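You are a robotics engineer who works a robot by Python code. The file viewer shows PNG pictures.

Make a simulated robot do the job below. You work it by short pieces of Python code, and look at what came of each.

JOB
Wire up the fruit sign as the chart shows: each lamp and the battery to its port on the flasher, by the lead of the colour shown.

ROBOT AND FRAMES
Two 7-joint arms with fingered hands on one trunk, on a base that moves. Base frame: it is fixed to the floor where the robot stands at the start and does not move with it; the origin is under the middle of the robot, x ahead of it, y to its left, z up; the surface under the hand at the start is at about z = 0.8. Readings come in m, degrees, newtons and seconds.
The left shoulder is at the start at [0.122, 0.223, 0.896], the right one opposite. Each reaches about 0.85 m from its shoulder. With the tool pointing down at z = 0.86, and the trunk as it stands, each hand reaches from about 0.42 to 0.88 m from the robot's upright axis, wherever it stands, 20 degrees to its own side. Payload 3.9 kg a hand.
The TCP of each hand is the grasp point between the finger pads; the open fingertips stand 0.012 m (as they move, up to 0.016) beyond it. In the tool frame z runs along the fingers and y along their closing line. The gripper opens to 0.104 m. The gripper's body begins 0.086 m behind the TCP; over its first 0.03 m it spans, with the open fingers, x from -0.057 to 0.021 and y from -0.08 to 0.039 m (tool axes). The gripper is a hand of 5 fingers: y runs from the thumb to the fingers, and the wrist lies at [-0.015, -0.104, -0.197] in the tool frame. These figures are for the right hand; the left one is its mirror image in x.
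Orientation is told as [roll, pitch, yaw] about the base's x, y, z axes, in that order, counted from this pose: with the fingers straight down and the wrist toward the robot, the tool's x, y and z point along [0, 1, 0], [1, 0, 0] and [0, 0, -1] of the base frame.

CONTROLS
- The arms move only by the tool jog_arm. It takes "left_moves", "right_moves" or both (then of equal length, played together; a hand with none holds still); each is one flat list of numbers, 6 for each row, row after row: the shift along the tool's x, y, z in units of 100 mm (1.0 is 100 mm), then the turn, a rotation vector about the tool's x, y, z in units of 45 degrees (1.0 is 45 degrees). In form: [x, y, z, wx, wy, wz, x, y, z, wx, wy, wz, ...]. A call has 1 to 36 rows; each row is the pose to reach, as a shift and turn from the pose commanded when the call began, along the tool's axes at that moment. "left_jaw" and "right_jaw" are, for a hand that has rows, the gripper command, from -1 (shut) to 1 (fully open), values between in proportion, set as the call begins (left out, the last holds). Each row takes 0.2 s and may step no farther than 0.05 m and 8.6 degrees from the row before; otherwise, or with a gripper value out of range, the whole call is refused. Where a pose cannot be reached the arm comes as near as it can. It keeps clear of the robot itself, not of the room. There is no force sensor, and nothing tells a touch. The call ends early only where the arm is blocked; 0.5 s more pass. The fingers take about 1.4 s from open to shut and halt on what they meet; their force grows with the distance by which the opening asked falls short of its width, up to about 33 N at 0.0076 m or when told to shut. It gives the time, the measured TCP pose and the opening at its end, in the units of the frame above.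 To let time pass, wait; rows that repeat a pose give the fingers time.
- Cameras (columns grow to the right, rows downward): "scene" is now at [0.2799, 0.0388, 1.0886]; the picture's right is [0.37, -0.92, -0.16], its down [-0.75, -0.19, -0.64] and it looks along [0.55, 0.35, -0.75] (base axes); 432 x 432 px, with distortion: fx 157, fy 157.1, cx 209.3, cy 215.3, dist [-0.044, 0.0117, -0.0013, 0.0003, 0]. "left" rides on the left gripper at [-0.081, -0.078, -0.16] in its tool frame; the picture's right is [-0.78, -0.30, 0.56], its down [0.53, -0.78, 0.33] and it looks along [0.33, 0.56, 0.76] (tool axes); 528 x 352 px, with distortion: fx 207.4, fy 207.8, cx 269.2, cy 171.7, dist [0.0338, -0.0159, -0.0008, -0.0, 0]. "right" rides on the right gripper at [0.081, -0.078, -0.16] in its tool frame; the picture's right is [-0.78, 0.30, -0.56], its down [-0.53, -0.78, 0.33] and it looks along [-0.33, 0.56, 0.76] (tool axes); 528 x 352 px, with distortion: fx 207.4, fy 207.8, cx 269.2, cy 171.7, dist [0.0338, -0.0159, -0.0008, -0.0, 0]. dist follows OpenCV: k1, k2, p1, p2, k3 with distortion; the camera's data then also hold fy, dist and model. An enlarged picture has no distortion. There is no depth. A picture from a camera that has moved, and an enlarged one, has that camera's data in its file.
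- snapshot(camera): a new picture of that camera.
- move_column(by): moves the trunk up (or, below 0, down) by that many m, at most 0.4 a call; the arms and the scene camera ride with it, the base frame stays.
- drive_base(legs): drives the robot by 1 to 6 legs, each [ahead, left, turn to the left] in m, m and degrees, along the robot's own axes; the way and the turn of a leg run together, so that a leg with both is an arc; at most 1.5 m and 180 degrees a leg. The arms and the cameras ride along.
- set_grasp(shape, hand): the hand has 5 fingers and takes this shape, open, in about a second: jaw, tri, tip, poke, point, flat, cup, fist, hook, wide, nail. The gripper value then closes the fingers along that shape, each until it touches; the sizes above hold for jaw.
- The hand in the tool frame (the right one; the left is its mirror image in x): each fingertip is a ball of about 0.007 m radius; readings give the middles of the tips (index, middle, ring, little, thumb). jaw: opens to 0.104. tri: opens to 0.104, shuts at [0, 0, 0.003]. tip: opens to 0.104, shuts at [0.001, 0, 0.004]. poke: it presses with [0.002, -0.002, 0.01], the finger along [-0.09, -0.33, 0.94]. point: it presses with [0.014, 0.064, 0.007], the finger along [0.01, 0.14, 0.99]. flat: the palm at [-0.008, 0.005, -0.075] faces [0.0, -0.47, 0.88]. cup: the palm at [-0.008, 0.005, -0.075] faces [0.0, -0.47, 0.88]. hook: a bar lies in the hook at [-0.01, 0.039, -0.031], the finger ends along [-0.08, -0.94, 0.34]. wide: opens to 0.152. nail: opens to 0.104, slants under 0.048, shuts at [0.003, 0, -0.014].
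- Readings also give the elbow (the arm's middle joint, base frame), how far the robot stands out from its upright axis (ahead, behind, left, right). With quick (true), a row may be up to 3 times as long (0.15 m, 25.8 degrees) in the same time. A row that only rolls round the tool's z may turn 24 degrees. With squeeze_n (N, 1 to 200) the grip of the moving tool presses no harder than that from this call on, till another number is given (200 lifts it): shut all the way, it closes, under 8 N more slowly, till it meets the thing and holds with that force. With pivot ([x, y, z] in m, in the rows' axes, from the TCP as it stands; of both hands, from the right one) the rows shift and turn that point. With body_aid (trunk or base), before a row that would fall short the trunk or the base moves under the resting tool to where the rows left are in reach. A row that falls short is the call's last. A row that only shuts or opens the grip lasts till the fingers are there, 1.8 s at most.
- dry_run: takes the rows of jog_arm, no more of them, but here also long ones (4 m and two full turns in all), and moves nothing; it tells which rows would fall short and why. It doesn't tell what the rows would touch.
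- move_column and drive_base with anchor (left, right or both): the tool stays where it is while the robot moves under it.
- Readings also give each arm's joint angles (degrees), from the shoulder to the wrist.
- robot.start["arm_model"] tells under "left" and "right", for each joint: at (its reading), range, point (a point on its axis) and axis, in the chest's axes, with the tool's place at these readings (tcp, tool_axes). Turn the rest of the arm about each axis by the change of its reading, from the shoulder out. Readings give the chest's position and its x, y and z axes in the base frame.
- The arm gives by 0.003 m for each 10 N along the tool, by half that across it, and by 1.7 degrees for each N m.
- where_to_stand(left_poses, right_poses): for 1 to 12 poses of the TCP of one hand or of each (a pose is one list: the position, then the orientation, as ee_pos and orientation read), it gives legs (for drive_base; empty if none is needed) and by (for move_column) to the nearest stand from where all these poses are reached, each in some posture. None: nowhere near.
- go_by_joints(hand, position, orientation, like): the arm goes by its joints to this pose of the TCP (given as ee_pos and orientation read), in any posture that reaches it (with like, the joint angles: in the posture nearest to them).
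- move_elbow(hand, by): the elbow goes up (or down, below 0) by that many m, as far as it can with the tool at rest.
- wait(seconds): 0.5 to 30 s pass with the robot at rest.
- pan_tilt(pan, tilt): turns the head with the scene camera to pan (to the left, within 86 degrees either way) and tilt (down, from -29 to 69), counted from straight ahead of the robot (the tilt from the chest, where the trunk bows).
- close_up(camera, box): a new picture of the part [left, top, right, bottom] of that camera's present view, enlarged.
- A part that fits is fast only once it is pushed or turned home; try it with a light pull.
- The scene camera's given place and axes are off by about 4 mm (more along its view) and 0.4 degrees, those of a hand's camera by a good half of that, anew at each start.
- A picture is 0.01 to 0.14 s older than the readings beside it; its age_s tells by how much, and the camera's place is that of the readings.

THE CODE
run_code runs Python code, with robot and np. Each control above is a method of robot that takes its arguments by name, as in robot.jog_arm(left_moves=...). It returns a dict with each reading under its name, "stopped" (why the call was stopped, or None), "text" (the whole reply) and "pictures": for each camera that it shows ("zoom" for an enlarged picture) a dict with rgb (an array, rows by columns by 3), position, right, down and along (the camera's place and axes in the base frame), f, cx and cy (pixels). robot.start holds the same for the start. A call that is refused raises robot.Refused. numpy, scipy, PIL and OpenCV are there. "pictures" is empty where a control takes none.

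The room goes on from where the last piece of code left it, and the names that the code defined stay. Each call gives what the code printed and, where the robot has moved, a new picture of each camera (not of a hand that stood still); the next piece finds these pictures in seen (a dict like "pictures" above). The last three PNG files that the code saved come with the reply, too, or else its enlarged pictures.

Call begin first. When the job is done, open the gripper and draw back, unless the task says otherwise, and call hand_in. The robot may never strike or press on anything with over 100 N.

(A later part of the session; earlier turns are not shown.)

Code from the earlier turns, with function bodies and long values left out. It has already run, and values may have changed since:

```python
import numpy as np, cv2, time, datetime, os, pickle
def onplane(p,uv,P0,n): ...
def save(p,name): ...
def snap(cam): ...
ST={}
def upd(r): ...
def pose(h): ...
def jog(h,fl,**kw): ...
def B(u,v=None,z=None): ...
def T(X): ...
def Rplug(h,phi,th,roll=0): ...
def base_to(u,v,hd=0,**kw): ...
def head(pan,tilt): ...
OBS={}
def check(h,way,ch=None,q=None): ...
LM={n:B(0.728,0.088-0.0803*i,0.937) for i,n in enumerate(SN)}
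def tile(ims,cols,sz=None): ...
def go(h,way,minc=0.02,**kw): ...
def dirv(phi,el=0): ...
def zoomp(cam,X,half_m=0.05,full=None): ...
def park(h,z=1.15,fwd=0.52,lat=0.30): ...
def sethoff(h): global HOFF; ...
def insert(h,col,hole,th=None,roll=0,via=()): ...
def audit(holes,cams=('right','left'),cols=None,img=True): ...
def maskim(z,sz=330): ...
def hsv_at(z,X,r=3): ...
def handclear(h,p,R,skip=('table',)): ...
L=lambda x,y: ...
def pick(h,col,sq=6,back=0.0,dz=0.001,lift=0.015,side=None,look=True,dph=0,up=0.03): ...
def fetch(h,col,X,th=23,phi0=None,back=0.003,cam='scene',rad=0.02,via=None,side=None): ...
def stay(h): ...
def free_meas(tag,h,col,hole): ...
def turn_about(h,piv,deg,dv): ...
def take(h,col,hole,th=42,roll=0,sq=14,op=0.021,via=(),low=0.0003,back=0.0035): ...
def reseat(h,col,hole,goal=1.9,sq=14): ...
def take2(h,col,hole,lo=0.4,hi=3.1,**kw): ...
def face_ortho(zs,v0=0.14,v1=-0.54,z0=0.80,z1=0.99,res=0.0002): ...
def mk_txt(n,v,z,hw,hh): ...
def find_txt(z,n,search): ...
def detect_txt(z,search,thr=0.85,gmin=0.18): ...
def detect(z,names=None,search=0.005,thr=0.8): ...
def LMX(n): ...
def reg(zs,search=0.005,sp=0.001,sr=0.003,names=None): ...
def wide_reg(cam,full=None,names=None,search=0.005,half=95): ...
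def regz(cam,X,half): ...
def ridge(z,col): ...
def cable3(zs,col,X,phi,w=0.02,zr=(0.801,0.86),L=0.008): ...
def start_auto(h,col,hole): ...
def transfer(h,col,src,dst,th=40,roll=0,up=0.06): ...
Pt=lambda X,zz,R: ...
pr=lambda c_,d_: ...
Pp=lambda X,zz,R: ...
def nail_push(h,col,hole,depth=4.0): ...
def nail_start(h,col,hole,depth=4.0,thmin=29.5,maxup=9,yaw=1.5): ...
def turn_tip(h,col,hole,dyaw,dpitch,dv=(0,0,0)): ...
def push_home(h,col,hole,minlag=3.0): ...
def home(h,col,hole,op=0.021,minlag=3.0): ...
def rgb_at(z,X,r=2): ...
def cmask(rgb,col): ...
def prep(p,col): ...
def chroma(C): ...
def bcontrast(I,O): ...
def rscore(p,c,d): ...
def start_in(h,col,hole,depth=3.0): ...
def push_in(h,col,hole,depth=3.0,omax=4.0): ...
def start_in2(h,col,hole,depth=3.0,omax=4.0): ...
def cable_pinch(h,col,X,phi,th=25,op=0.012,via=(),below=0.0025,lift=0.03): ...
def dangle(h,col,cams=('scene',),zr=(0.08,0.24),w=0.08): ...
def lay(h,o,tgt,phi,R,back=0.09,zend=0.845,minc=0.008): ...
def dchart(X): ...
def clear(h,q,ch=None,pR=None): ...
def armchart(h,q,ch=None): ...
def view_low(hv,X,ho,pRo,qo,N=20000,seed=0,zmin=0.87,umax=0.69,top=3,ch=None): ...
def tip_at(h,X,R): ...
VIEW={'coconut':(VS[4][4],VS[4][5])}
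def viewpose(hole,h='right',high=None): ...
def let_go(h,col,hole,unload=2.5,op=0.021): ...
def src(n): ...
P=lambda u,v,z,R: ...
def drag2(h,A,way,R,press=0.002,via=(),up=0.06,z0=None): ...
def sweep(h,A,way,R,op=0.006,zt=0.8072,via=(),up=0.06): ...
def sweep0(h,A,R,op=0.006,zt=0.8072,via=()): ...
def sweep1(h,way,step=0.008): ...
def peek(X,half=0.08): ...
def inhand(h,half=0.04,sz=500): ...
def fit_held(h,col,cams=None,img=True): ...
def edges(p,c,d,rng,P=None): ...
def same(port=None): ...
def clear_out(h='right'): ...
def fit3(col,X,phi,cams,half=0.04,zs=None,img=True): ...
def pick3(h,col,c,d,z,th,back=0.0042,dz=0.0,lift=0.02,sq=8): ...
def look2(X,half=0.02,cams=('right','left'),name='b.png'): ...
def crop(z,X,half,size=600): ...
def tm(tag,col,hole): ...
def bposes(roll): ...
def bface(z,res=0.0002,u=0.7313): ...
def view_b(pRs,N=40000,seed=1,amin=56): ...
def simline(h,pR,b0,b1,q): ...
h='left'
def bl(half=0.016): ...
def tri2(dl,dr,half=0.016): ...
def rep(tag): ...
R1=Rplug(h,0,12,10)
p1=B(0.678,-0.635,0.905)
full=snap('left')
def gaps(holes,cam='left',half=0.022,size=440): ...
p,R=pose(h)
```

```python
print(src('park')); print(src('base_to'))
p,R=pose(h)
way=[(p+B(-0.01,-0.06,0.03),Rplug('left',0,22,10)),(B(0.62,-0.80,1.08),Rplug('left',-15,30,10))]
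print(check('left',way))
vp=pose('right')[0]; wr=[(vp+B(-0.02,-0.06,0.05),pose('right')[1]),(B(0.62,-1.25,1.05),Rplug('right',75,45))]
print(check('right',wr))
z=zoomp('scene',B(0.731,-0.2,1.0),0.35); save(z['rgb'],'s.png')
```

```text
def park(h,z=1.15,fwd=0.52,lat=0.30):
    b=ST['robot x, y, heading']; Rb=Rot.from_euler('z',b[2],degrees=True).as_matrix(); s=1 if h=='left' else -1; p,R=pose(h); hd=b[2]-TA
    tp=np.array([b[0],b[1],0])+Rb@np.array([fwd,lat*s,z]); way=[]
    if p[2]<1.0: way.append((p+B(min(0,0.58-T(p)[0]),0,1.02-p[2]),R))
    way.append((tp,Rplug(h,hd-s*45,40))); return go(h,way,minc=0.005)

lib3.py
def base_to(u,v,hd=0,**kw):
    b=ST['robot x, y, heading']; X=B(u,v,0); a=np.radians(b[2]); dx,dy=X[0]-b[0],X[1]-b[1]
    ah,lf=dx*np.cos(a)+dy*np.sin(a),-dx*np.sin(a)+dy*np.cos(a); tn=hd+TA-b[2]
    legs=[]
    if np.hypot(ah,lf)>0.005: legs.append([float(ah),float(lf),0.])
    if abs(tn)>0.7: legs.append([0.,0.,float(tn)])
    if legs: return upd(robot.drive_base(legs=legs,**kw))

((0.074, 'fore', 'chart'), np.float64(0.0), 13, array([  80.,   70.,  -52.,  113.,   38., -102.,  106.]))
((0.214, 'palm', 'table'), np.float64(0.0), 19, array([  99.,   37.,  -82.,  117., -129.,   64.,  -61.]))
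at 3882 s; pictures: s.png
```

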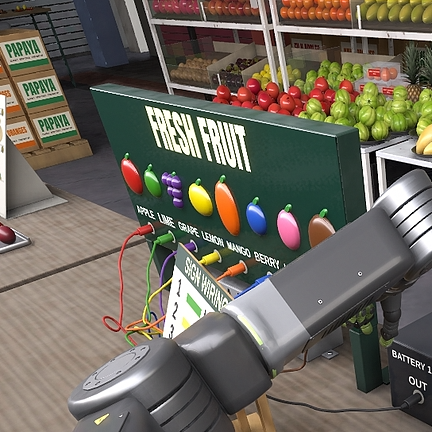

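```python
go('right',wr); go('left',way)
park('right',z=1.2,lat=0.33); park('left',z=1.22)
print(T(pose('left')[0]),T(pose('right')[0]),ST['stands out'],ST['stopped'])
z=zoomp('scene',B(0.65,-0.45,0.9),0.33); save(cv2.resize(z['rgb'],None,fx=2,fy=2,interpolation=cv2.INTER_CUBIC),'s.png')
```

```text
[ 0.6209 -0.9523  1.2191] [ 0.6196 -1.5873  1.1995] [0.547, 0.401, 0.564, 0.594] None
at 3893 s; pictures: scene, right, left, s.png
```

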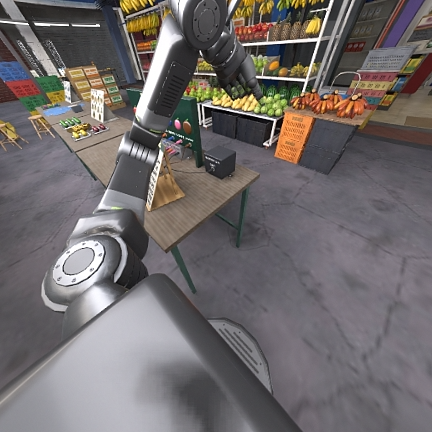

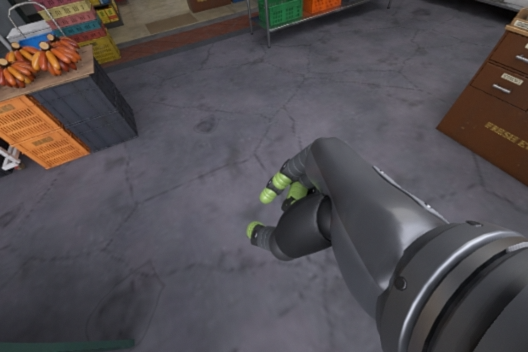

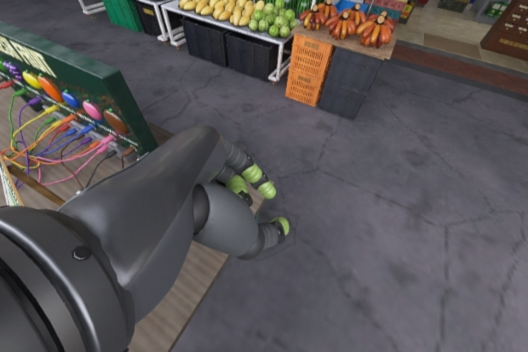

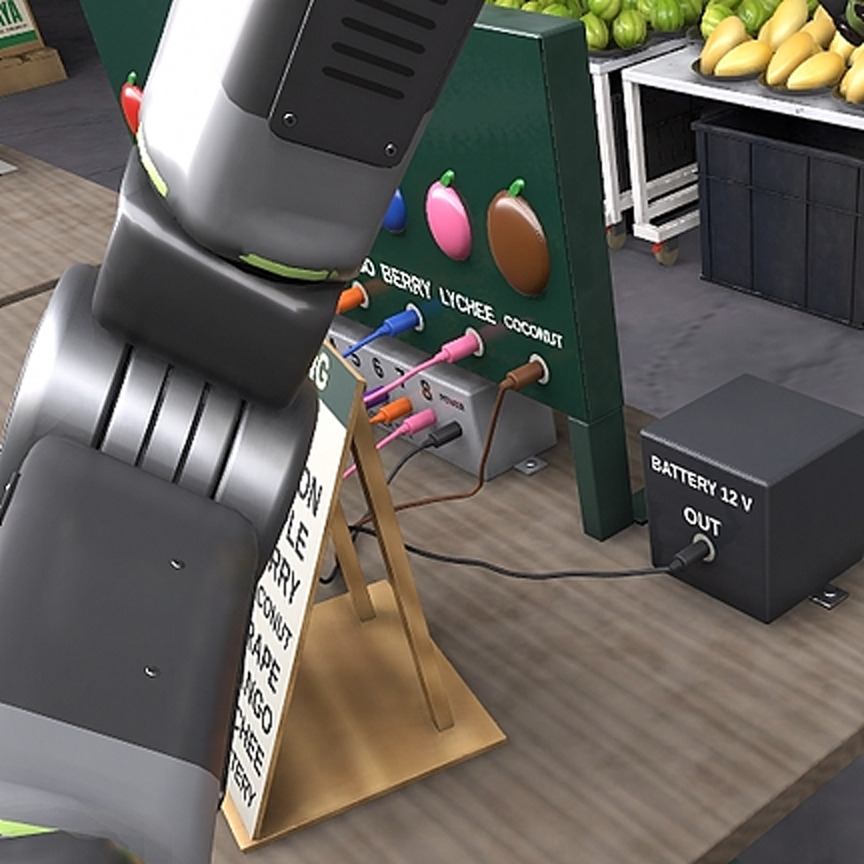

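```python
r=base_to(-0.14,-1.25,0); print(r['stopped'],ST['robot x, y, heading'],T(np.array(ST['left_elbow'])),T(np.array(ST['right_elbow'])))
if not r['stopped']:
    r=base_to(-0.14,-0.05,0); print(r['stopped'],ST['robot x, y, heading'])
head(0,35)
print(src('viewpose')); print({k:T(v[0]).round(3) for k,v in VIEW.items()} if isinstance(VIEW,dict) else VIEW)
```

```text
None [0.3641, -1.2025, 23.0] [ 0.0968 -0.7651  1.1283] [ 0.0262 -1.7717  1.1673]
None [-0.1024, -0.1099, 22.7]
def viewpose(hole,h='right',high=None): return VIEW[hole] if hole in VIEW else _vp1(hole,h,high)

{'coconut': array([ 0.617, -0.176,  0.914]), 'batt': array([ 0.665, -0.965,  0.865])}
at 3903 s; pictures: scene, right, left
```

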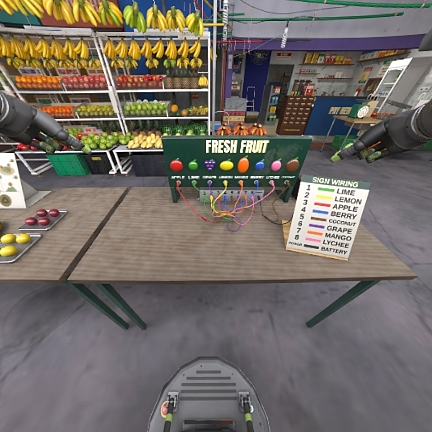

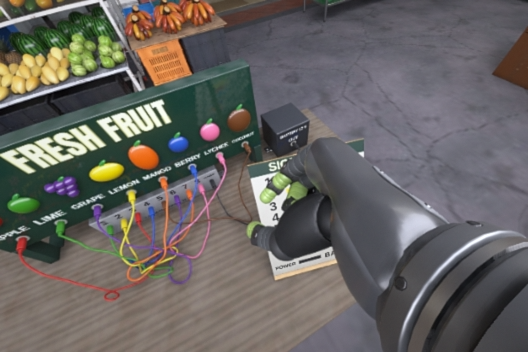

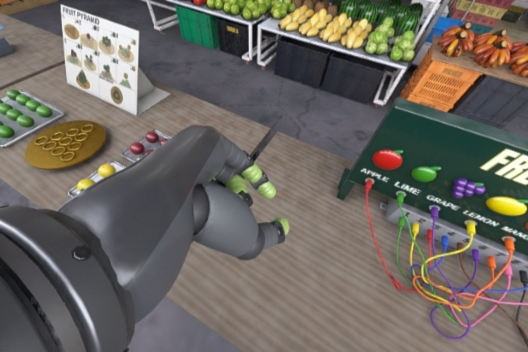

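```python
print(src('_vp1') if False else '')
for o in ('sign','lamps','mango','leg','plate','flasher'):
    E=OBS[o]; print(o,E.round(3).tolist() if len(E)<=6 else len(E))
a=zoomp('scene',B(0.70,-0.2,0.90),0.36); save(cv2.resize(a['rgb'],None,fx=2.5,fy=2.5,interpolation=cv2.INTER_CUBIC),'s.png')
Rg=Rplug('right',0,12,10); pg=B(0.676,0.17,0.885)
print(T(pg+Rg@np.array([0.081,-0.078,-0.16])),handclear('right',pg,Rg))
```

```text
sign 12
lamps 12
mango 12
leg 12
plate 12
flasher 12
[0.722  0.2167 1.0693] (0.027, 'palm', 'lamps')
at 3903 s; pictures: s.png
```

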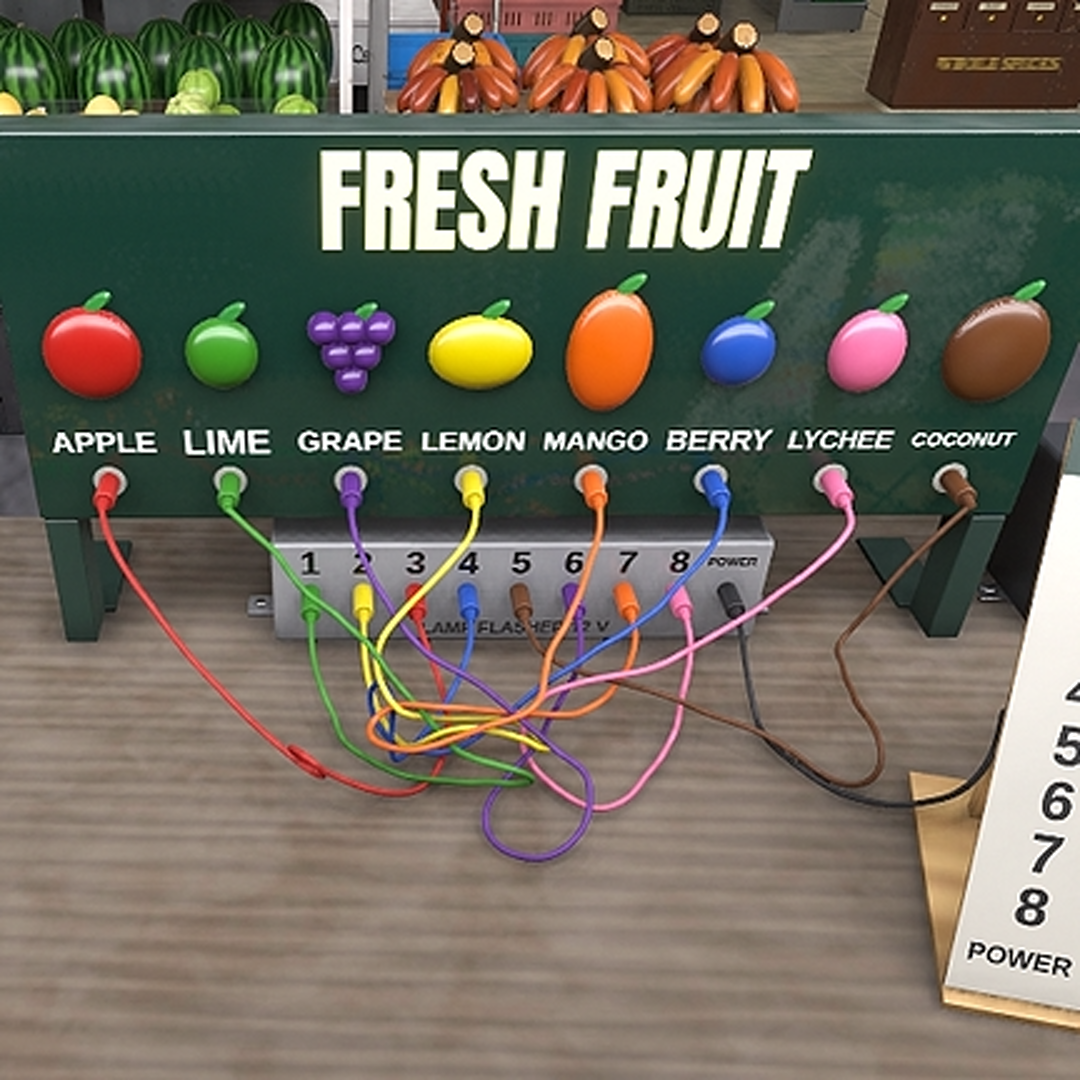

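```python
r=base_to(-0.14,0.52,0); print(r['stopped']); r=base_to(-0.04,0.52,0); print(r['stopped'],ST['robot x, y, heading'])
head(-25,35)
Rg=Rplug('right',0,12,-10); pg=B(0.678,0.255,0.87)
print(T(pg+Rg@np.array([0.081,-0.078,-0.16])),handclear('right',pg,Rg))
wr=[(B(0.60,0.27,1.02),Rplug('right',0,30,-10)),(pg+B(-0.02,0.01,0.05),Rg),(pg,Rg)]
print(check('right',wr),T(pose('right')[0]))
```

```text
None
None [-0.239, 0.4623, 22.8]
[0.724  0.3619 1.0272] (0.109, 'palm', 'sign')
((0.107, 'palm', 'sign'), np.float64(0.0087), 8, array([  91.,   -0., -109.,   19., -121.,   87.,  -63.])) [0.4762 0.1869 1.1977]
at 3910 s; pictures: scene, right, left
```

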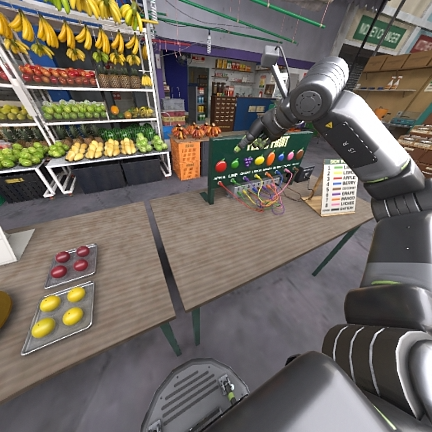

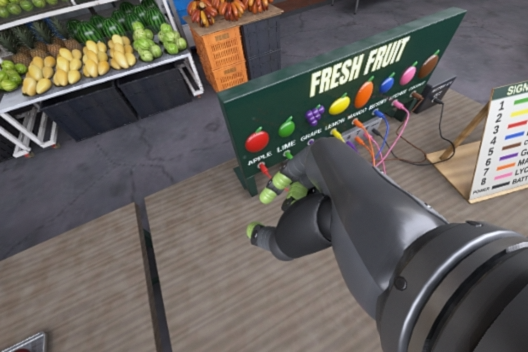

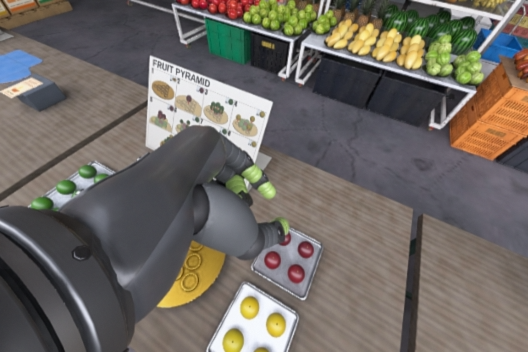

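```python
camo=np.array([0.081,-0.078,-0.16]); al=np.array([-0.33,0.56,0.76]); rt=np.array([-0.78,0.30,-0.56]); dn=np.array([-0.53,-0.78,0.33])
Cw=B(0.724,0.34,1.02)
for yw in (0,-15,-30,-45):
  for ln in (10,20,30,40):
    Rg=Rplug('right',yw,ln,-10); pg=Cw-Rg@camo
    px=[]
    for k in ('p1','apple','lemon'):
        v=Rg.T@(LM[k]-Cw); px.append((round(269+207*(v@rt)/(v@al)),round(172+207*(v@dn)/(v@al))))
    wr=[(pg+B(-0.06,0.01,0.13),Rg),(pg,Rg)]
    print(yw,ln,T(pg).round(3),px,check('right',wr))
```

```text
0 10 [0.672 0.233 0.865] [(269, 78), (278, 54), (303, 16)] ((0.09, 'palm', 'sign'), np.float64(0.008), 0, array([  88.,   -6., -110.,    2., -120.,   82.,  -74.]))
0 20 [0.703 0.232 0.858] [(288, 89), (296, 65), (316, 24)] ((0.087, 'palm', 'sign'), np.float64(0.0087), 0, array([  86.,   -6., -108.,    2., -125.,   74.,  -66.]))
0 30 [0.734 0.232 0.857] [(309, 97), (314, 72), (330, 30)] ((0.08, 'palm', 'sign'), np.float64(0.0108), 19, array([  88.,    3., -109.,   21., -131.,   71.,  -48.]))
0 40 [0.765 0.233 0.862] [(331, 102), (333, 77), (345, 33)] ((0.078, 'palm', 'sign'), np.float64(0.0213), 0, array([  83.,   -5., -109.,    2., -135.,   58.,  -47.]))
-15 10 [0.646 0.25  0.865] [(217, 49), (222, 21), (241, -27)] ((0.11, 'palm', 'sign'), np.float64(0.0216), 0, array([  89.,   -8., -114.,    2., -114.,   95.,  -62.]))
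-15 20 [0.675 0.241 0.858] [(236, 70), (239, 44), (252, -3)] ((0.103, 'palm', 'sign'), np.float64(0.0214), 0, array([  87.,   -8., -111.,    2., -121.,   87.,  -55.]))
-15 30 [0.706 0.233 0.857] [(256, 87), (257, 61), (265, 17)] ((0.092, 'palm', 'table'), np.float64(0.0244), 0, array([  85.,   -8., -111.,    2., -127.,   79.,  -47.]))
-15 40 [0.736 0.226 0.862] [(277, 99), (275, 75), (278, 32)] ((0.084, 'palm', 'table'), np.float64(0.0281), 15, array([  87.,    1., -112.,   19., -134.,   78.,  -32.]))
-30 10 [0.626 0.274 0.865] [(150, 22), (149, -14), (158, -78)] ((0.125, 'palm', 'table'), np.float64(0.0398), 0, array([  90.,  -10., -125.,    2.,  -97.,  106.,  -50.]))
-30 20 [0.652 0.257 0.858] [(176, 56), (173, 25), (176, -30)] ((0.111, 'palm', 'table'), np.float64(0.0362), 0, array([  91.,   -3., -117.,   19., -110.,  102.,  -36.]))
-30 30 [0.679 0.242 0.857] [(201, 82), (196, 55), (195, 7)] ((0.099, 'palm', 'table'), np.float64(0.0381), 2, array([  89.,   -2., -113.,   19., -122.,   97.,  -30.]))
-30 40 [0.706 0.227 0.862] [(224, 103), (218, 79), (213, 35)] ((0.091, 'palm', 'table'), np.float64(0.0449), 0, array([  84.,   -9., -113.,    2., -130.,   86.,  -31.]))
-45 10 [0.612 0.301 0.865] [(55, -7), (40, -57), (25, -153)] ((0.13, 'palm', 'table'), np.float64(0.0663), 0, array([  91.,  -12., -140.,    4.,  -72.,  115.,  -35.]))
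-45 20 [0.633 0.279 0.858] [(100, 46), (86, 9), (73, -62)] ((0.121, 'palm', 'table'), np.float64(0.0616), 0, array([  89.,  -12., -130.,    2.,  -92.,  109.,  -33.]))
-45 30 [0.655 0.257 0.857] [(136, 84), (124, 55), (110, -1)] ((0.111, 'palm', 'table'), np.float64(0.0587), 0, array([  92.,   -4., -123.,   19., -105.,  106.,  -19.]))
-45 40 [0.677 0.235 0.862] [(168, 113), (156, 88), (142, 42)] ((0.104, 'palm', 'table'), np.float64(0.0615), 0, array([  90.,   -3., -119.,   19., -117.,  103.,  -15.]))
at 3910 s; pictures: none, as the robot has not moved
```

```python
head(0,69); full=snap('scene'); save(cv2.resize(full['rgb'],None,fx=2,fy=2,interpolation=cv2.INTER_CUBIC),'s.png'); print(T(full['position']))
print([n for n in ('ray','rays','onplane','hit','bp','unproj') if n in globals()])
```

```text
[0.0509 0.5214 1.2942]
['ray', 'onplane']
at 3911 s; pictures: scene, s.png
```

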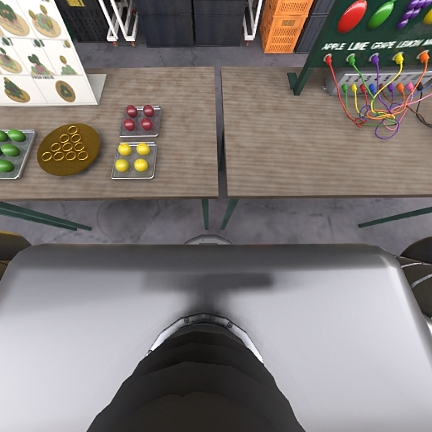

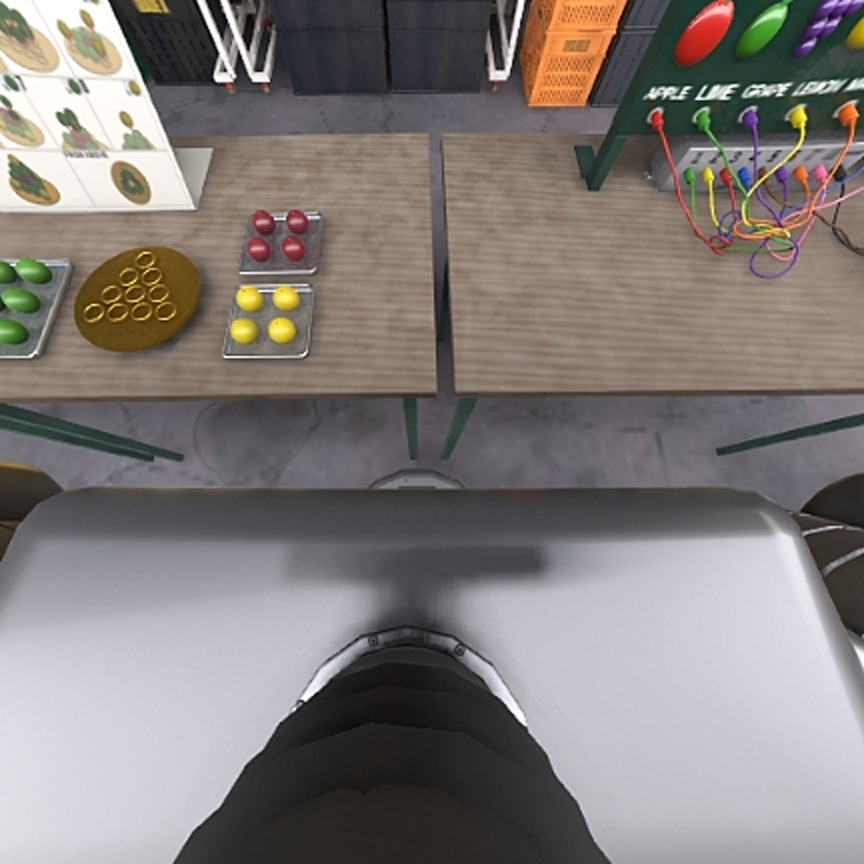

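```python
r=base_to(-0.065,0.52,25); print(r['stopped'],ST['robot x, y, heading'])
head(-45,35)
for yw in (0,-10):
  for ln in (15,25,30):
    Rg=Rplug('right',yw,ln,-10); pg=Cw-Rg@camo
    wr=[(pg+B(-0.08,0.04,0.15),Rg),(pg,Rg)]
    print(yw,ln,T(pg).round(3),check('right',wr))
```

```text
None [-0.265, 0.4588, 47.8]
0 15 [0.687 0.233 0.861] ((0.086, 'palm', 'sign'), np.float64(0.0054), 0, array([  98.,   48., -115.,   59., -122.,   91.,  -45.]))
0 25 [0.718 0.232 0.857] ((0.084, 'palm', 'sign'), np.float64(0.0), 2, array([  93.,   48., -108.,   58., -132.,   86.,  -39.]))
0 30 [0.734 0.232 0.857] ((0.083, 'palm', 'sign'), np.float64(0.0), 5, array([  91.,   48., -107.,   57., -136.,   82.,  -36.]))
-10 15 [0.669 0.241 0.861] ((0.101, 'palm', 'sign'), np.float64(0.0075), 0, array([ 101.,   43., -123.,   56., -112.,   94.,  -37.]))
-10 25 [0.7   0.235 0.857] ((0.094, 'palm', 'table'), np.float64(0.0055), 0, array([  96.,   44., -117.,   55., -123.,   91.,  -32.]))
-10 30 [0.715 0.232 0.857] ((0.089, 'palm', 'table'), np.float64(0.0032), 0, array([  93.,   44., -113.,   54., -129.,   89.,  -29.]))
at 3915 s; pictures: scene, right, left
```

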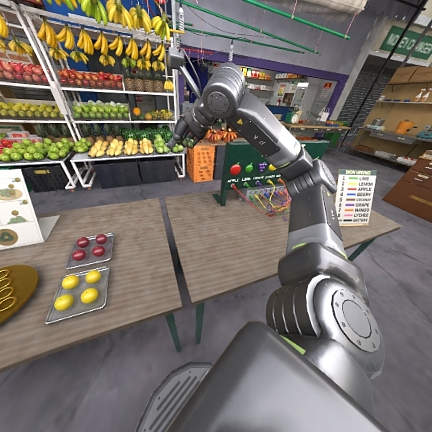

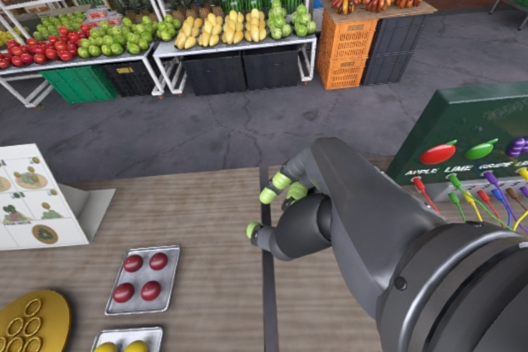

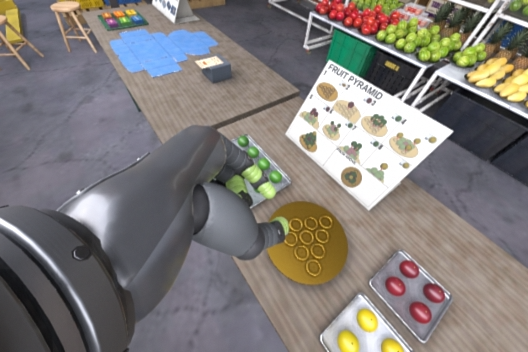

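```python
Cw=B(0.722,0.35,1.025); Rg=Rplug('right',5,30,-10); pg=Cw-Rg@camo
wr=[(pg+B(-0.07,0.04,0.15),Rplug('right',20,35,-10)),(pg+B(0,0.02,0.03),Rg),(pg,Rg)]
print(T(pg),check('right',wr))
go('right',wr); upd(robot.wait(seconds=0.5)); print(T(snap('right')['position']),ST['stopped'])
gaps(['apple','lime','grape','lemon','mango','p1','p2','p3','p4'],cam='right')
```

```text
[0.7412 0.2434 0.8622] ((0.089, 'palm', 'sign'), np.float64(0.0), 19, array([  89.,   49., -103.,   59., -140.,   81.,  -40.]))
[0.7234 0.347  1.0241] None
at 3920 s; pictures: scene, right, a.png
```

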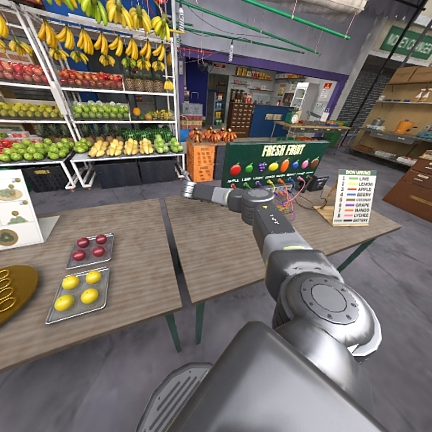

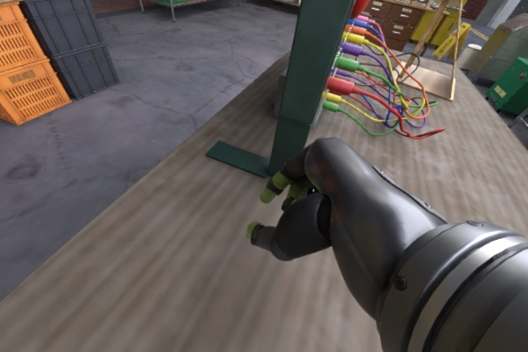

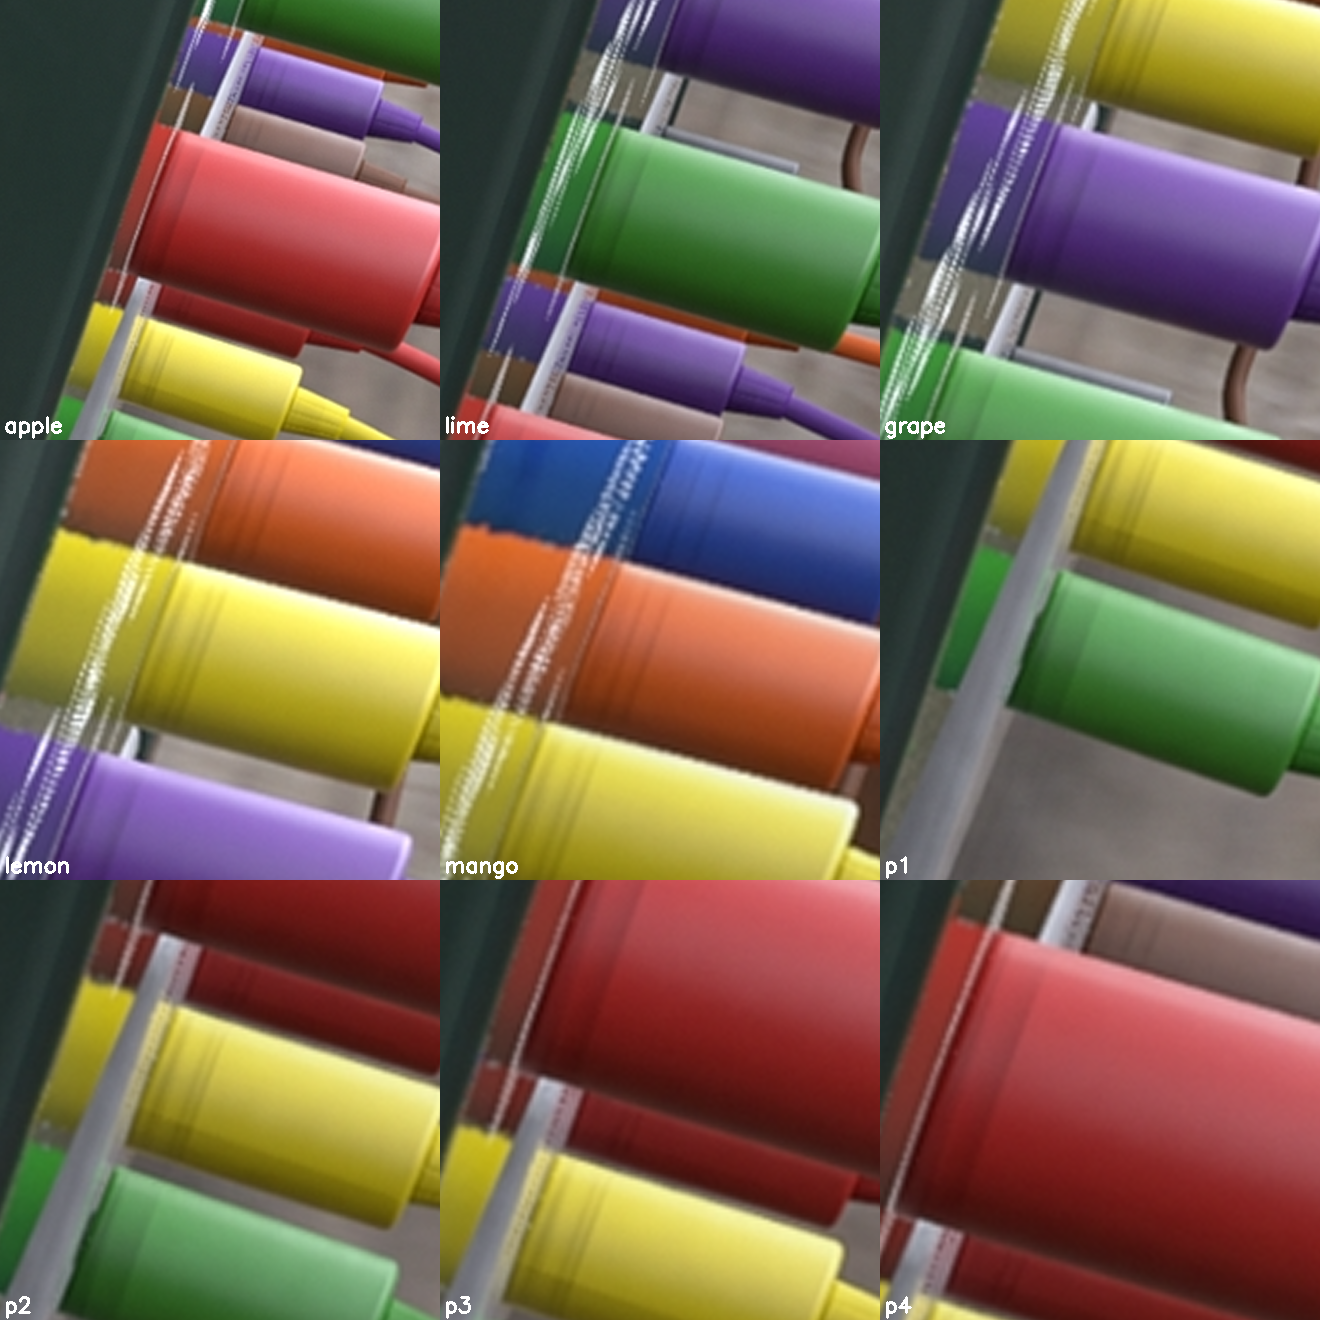

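```python
ims=[]
def one(k,cam='right',half=0.022,size=520):
    z=zoomp(cam,LM[k]-dirv(0)*0.008,0.02); im=crop(z,LM[k]-dirv(0)*0.012,half,size); cv2.putText(im,k,(4,size-8),0,0.7,(255,255,255),2); return im
p,R=pose('right'); go('right',[(p+B(0,0.015,-0.014),R)],step=0.01); upd(robot.wait(seconds=0.5)); ims.append(one('p3'))
go('right',[(p+B(0,0,0.04),R)],step=0.01); upd(robot.wait(seconds=0.5)); ims.append(one('p4'))
save(tile(ims,2),'a.png')
```

```text
at 3923 s; pictures: scene, right, a.png
```

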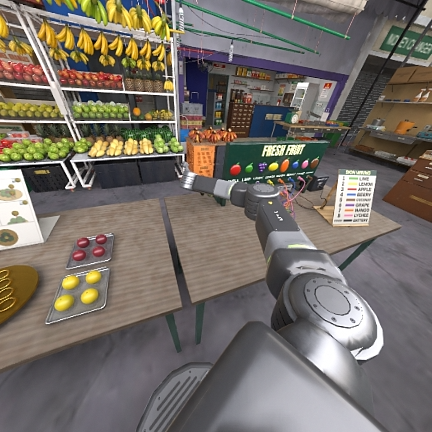

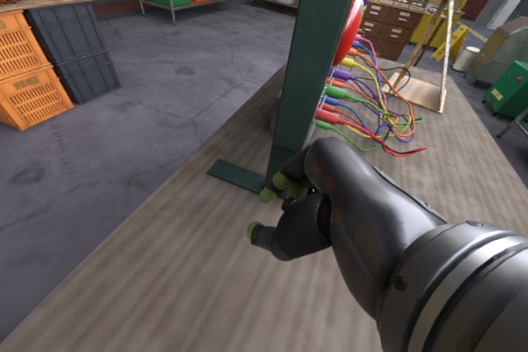

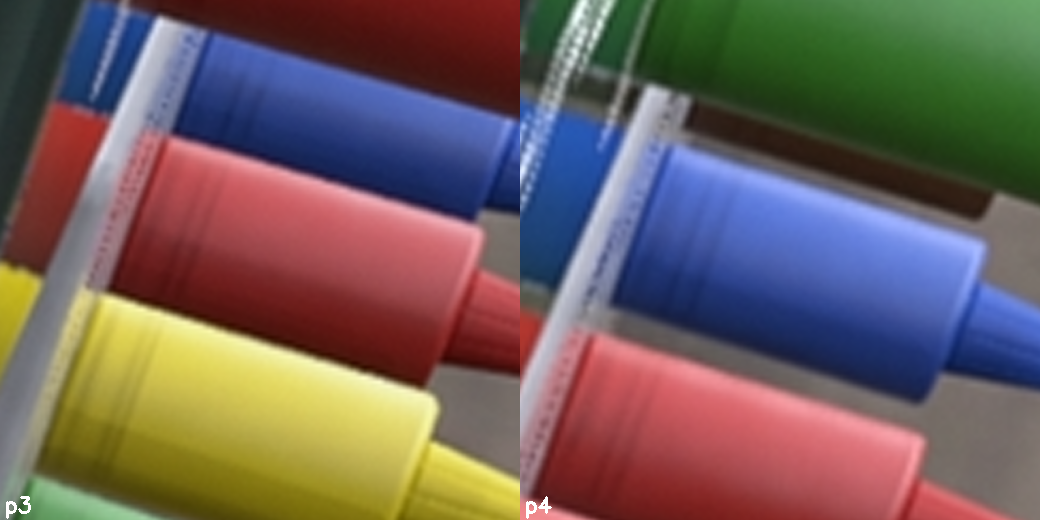

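```python
p,R=pose('right')
go('right',[(p+B(0,0.03,0.02),R),(pg+B(-0.07,0.06,0.15),Rplug('right',20,35,-10))])
park('right',z=1.2,lat=0.33)
r=base_to(-0.16,0.52,0); print(r['stopped']); r=base_to(-0.16,-0.15,0); print(r['stopped'],ST['robot x, y, heading'])
head(0,35)
print(T(pose('left')[0]),T(pose('right')[0]))
for hh in ('left','right'):
    upd(robot.set_grasp(shape='jaw',hand=hh)); jog(hh,[0]*6*3,jaw=1)
print(ST['left_opening'],ST['right_opening'])
upd(robot.wait(seconds=5))
a=zoomp('scene',B(0.62,-0.28,0.92),0.48); save(cv2.resize(a['rgb'],None,fx=2.5,fy=2.5,interpolation=cv2.INTER_CUBIC),'s.png')
save(cv2.resize(robot.start['pictures']['scene']['rgb'],None,fx=2,fy=2,interpolation=cv2.INTER_CUBIC),'st.png')
```

```text
None
None [-0.0825, -0.2072, 23.8]
[0.3598 0.149  1.2188] [ 0.3697 -0.4804  1.1999]
0.0956 0.1031
at 3944 s; pictures: scene, right, left, s.png, st.png
```

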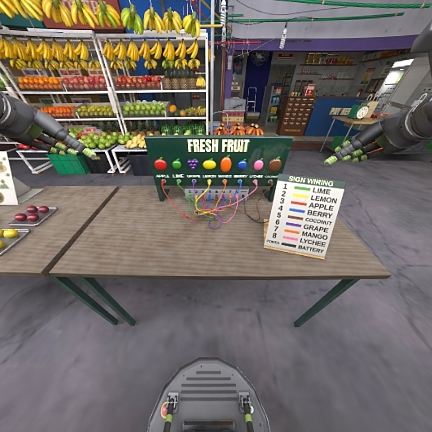

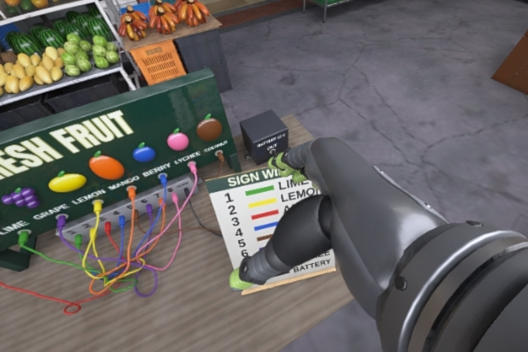

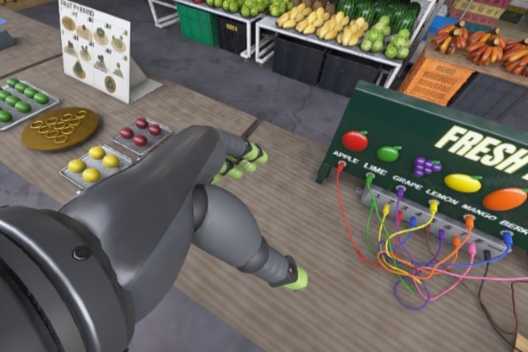

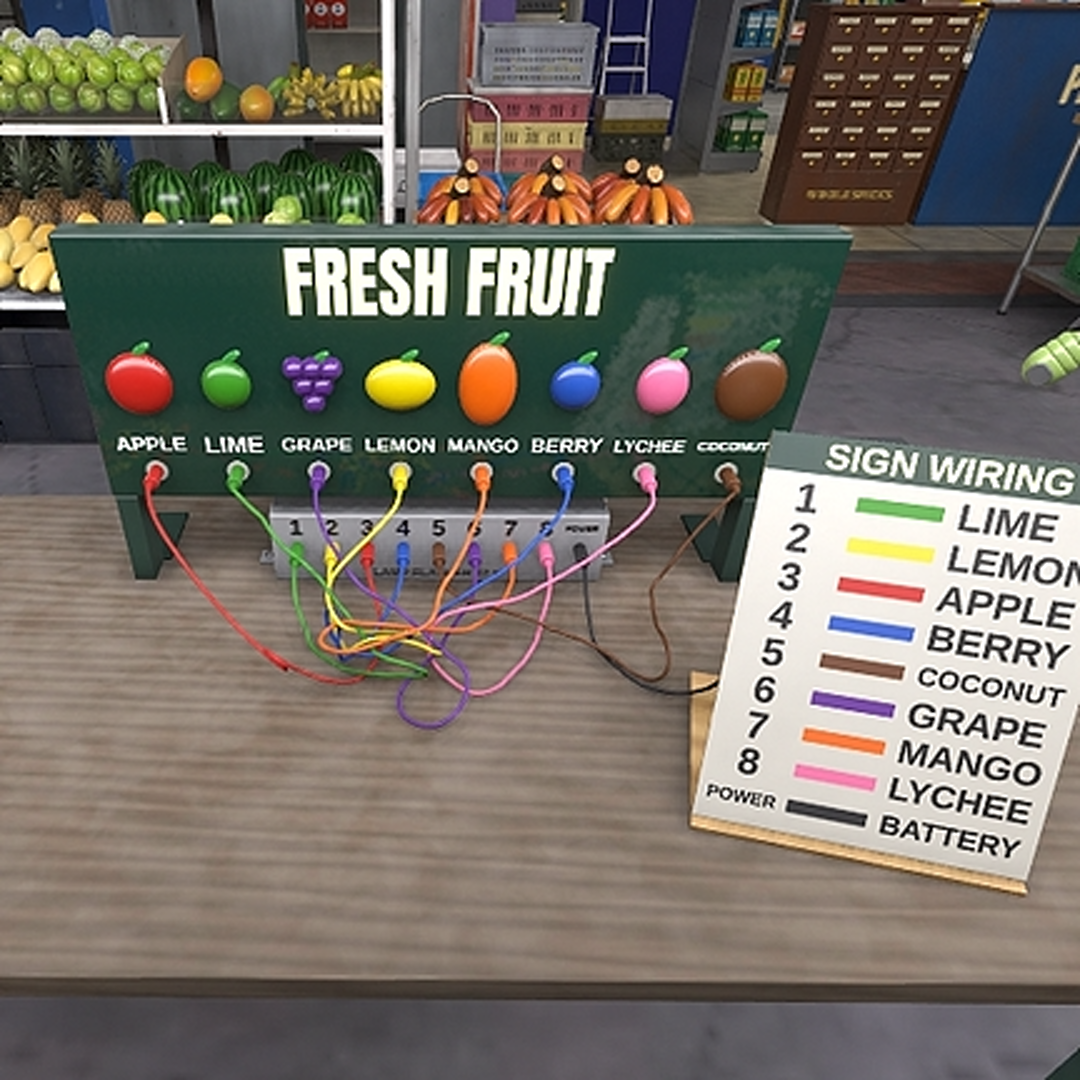

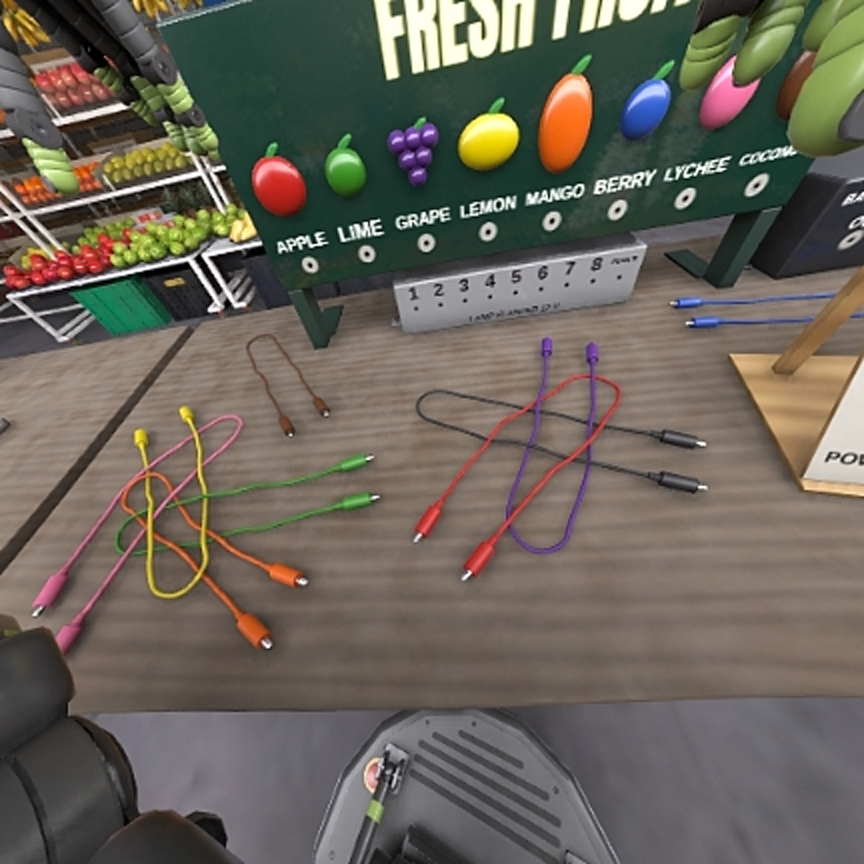

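```python
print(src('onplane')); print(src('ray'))
s0=robot.start['pictures']['scene']
try:
    for nm,px0,px1 in (('back-left',(365,177),(691/2.5,673/2.5)),('front-left',(403,245.5),(691/2.5,826/2.5))):
        print(nm,T(onplane(s0,px0,0.805)).round(3),T(onplane(a,px1,0.805)).round(3))
except Exception as ex: print('err',repr(ex))
p,R=pose('right'); go('right',[(p+B(0,-0.10,0.02),R)]); upd(robot.wait(seconds=0.5))
z=zoomp('right',LM['batt']-dirv(0)*0.02,0.07); save(cv2.resize(z['rgb'],None,fx=2,fy=2,interpolation=cv2.INTER_CUBIC),'b.png')
```

```text
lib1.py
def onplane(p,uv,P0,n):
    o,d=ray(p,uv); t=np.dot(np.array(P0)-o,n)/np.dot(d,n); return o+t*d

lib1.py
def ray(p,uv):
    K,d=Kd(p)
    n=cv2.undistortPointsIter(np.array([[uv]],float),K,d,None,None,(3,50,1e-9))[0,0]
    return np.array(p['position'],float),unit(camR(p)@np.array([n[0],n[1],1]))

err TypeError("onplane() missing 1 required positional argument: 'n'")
at 3948 s; pictures: scene, right, b.png
```

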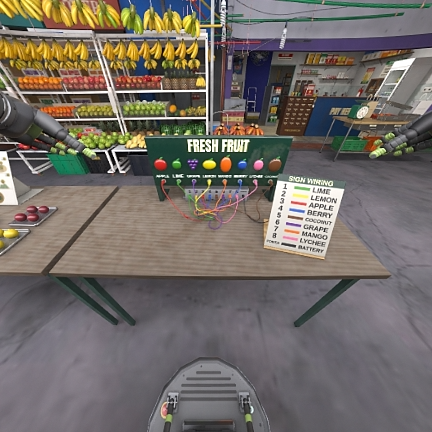

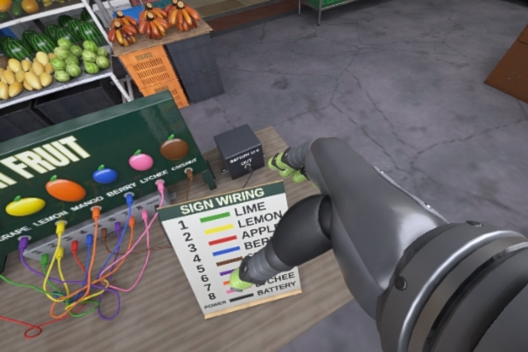

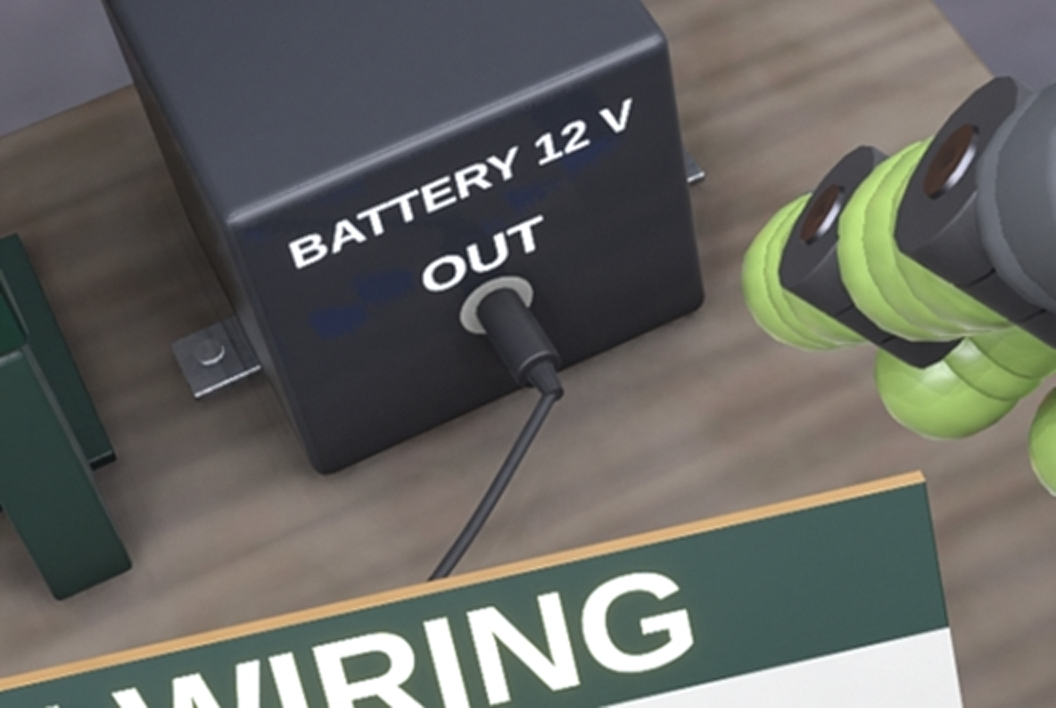

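```python
for nm,px0,px1 in (('back-left',(365,177),(691/2.5,673/2.5)),('front-left',(403,245.5),(691/2.5,826/2.5))):
    print(nm,T(onplane(s0,px0,[0,0,0.805],[0,0,1.])).round(3),T(onplane(a,px1,[0,0,0.805],[0,0,1.])).round(3))
```

```text
back-left [ 0.579 -0.423  0.805] [ 0.573 -0.438  0.805]
front-left [ 0.395 -0.37   0.805] [ 0.389 -0.39   0.805]
at 3948 s; pictures: none, as the robot has not moved
```

```python
for nm,px0,px1 in (('sign leg L',(321/2,348/2),(146/2.5,578/2.5)),('sign leg R',(718/2,287/2),(728/2.5,581/2.5)),('flasher R',(630/2,299/2),(600/2.5,580/2.5)),('flasher L',(404/2,333/2),(276/2.5,579/2.5))):
    print(nm,T(onplane(s0,px0,[0,0,0.80],[0,0,1.])).round(3),T(onplane(a,px1,[0,0,0.80],[0,0,1.])).round(3))
```

```text
sign leg L [0.735 0.135 0.8  ] [0.735 0.129 0.8  ]
sign leg R [ 0.74  -0.509  0.8  ] [ 0.735 -0.522  0.8  ]
flasher R [ 0.742 -0.377  0.8  ] [ 0.735 -0.379  0.8  ]
flasher L [ 0.74  -0.011  0.8  ] [ 0.734 -0.017  0.8  ]
at 3948 s; pictures: none, as the robot has not moved
```

Request:
hand_in()

```text
Handed in.
```

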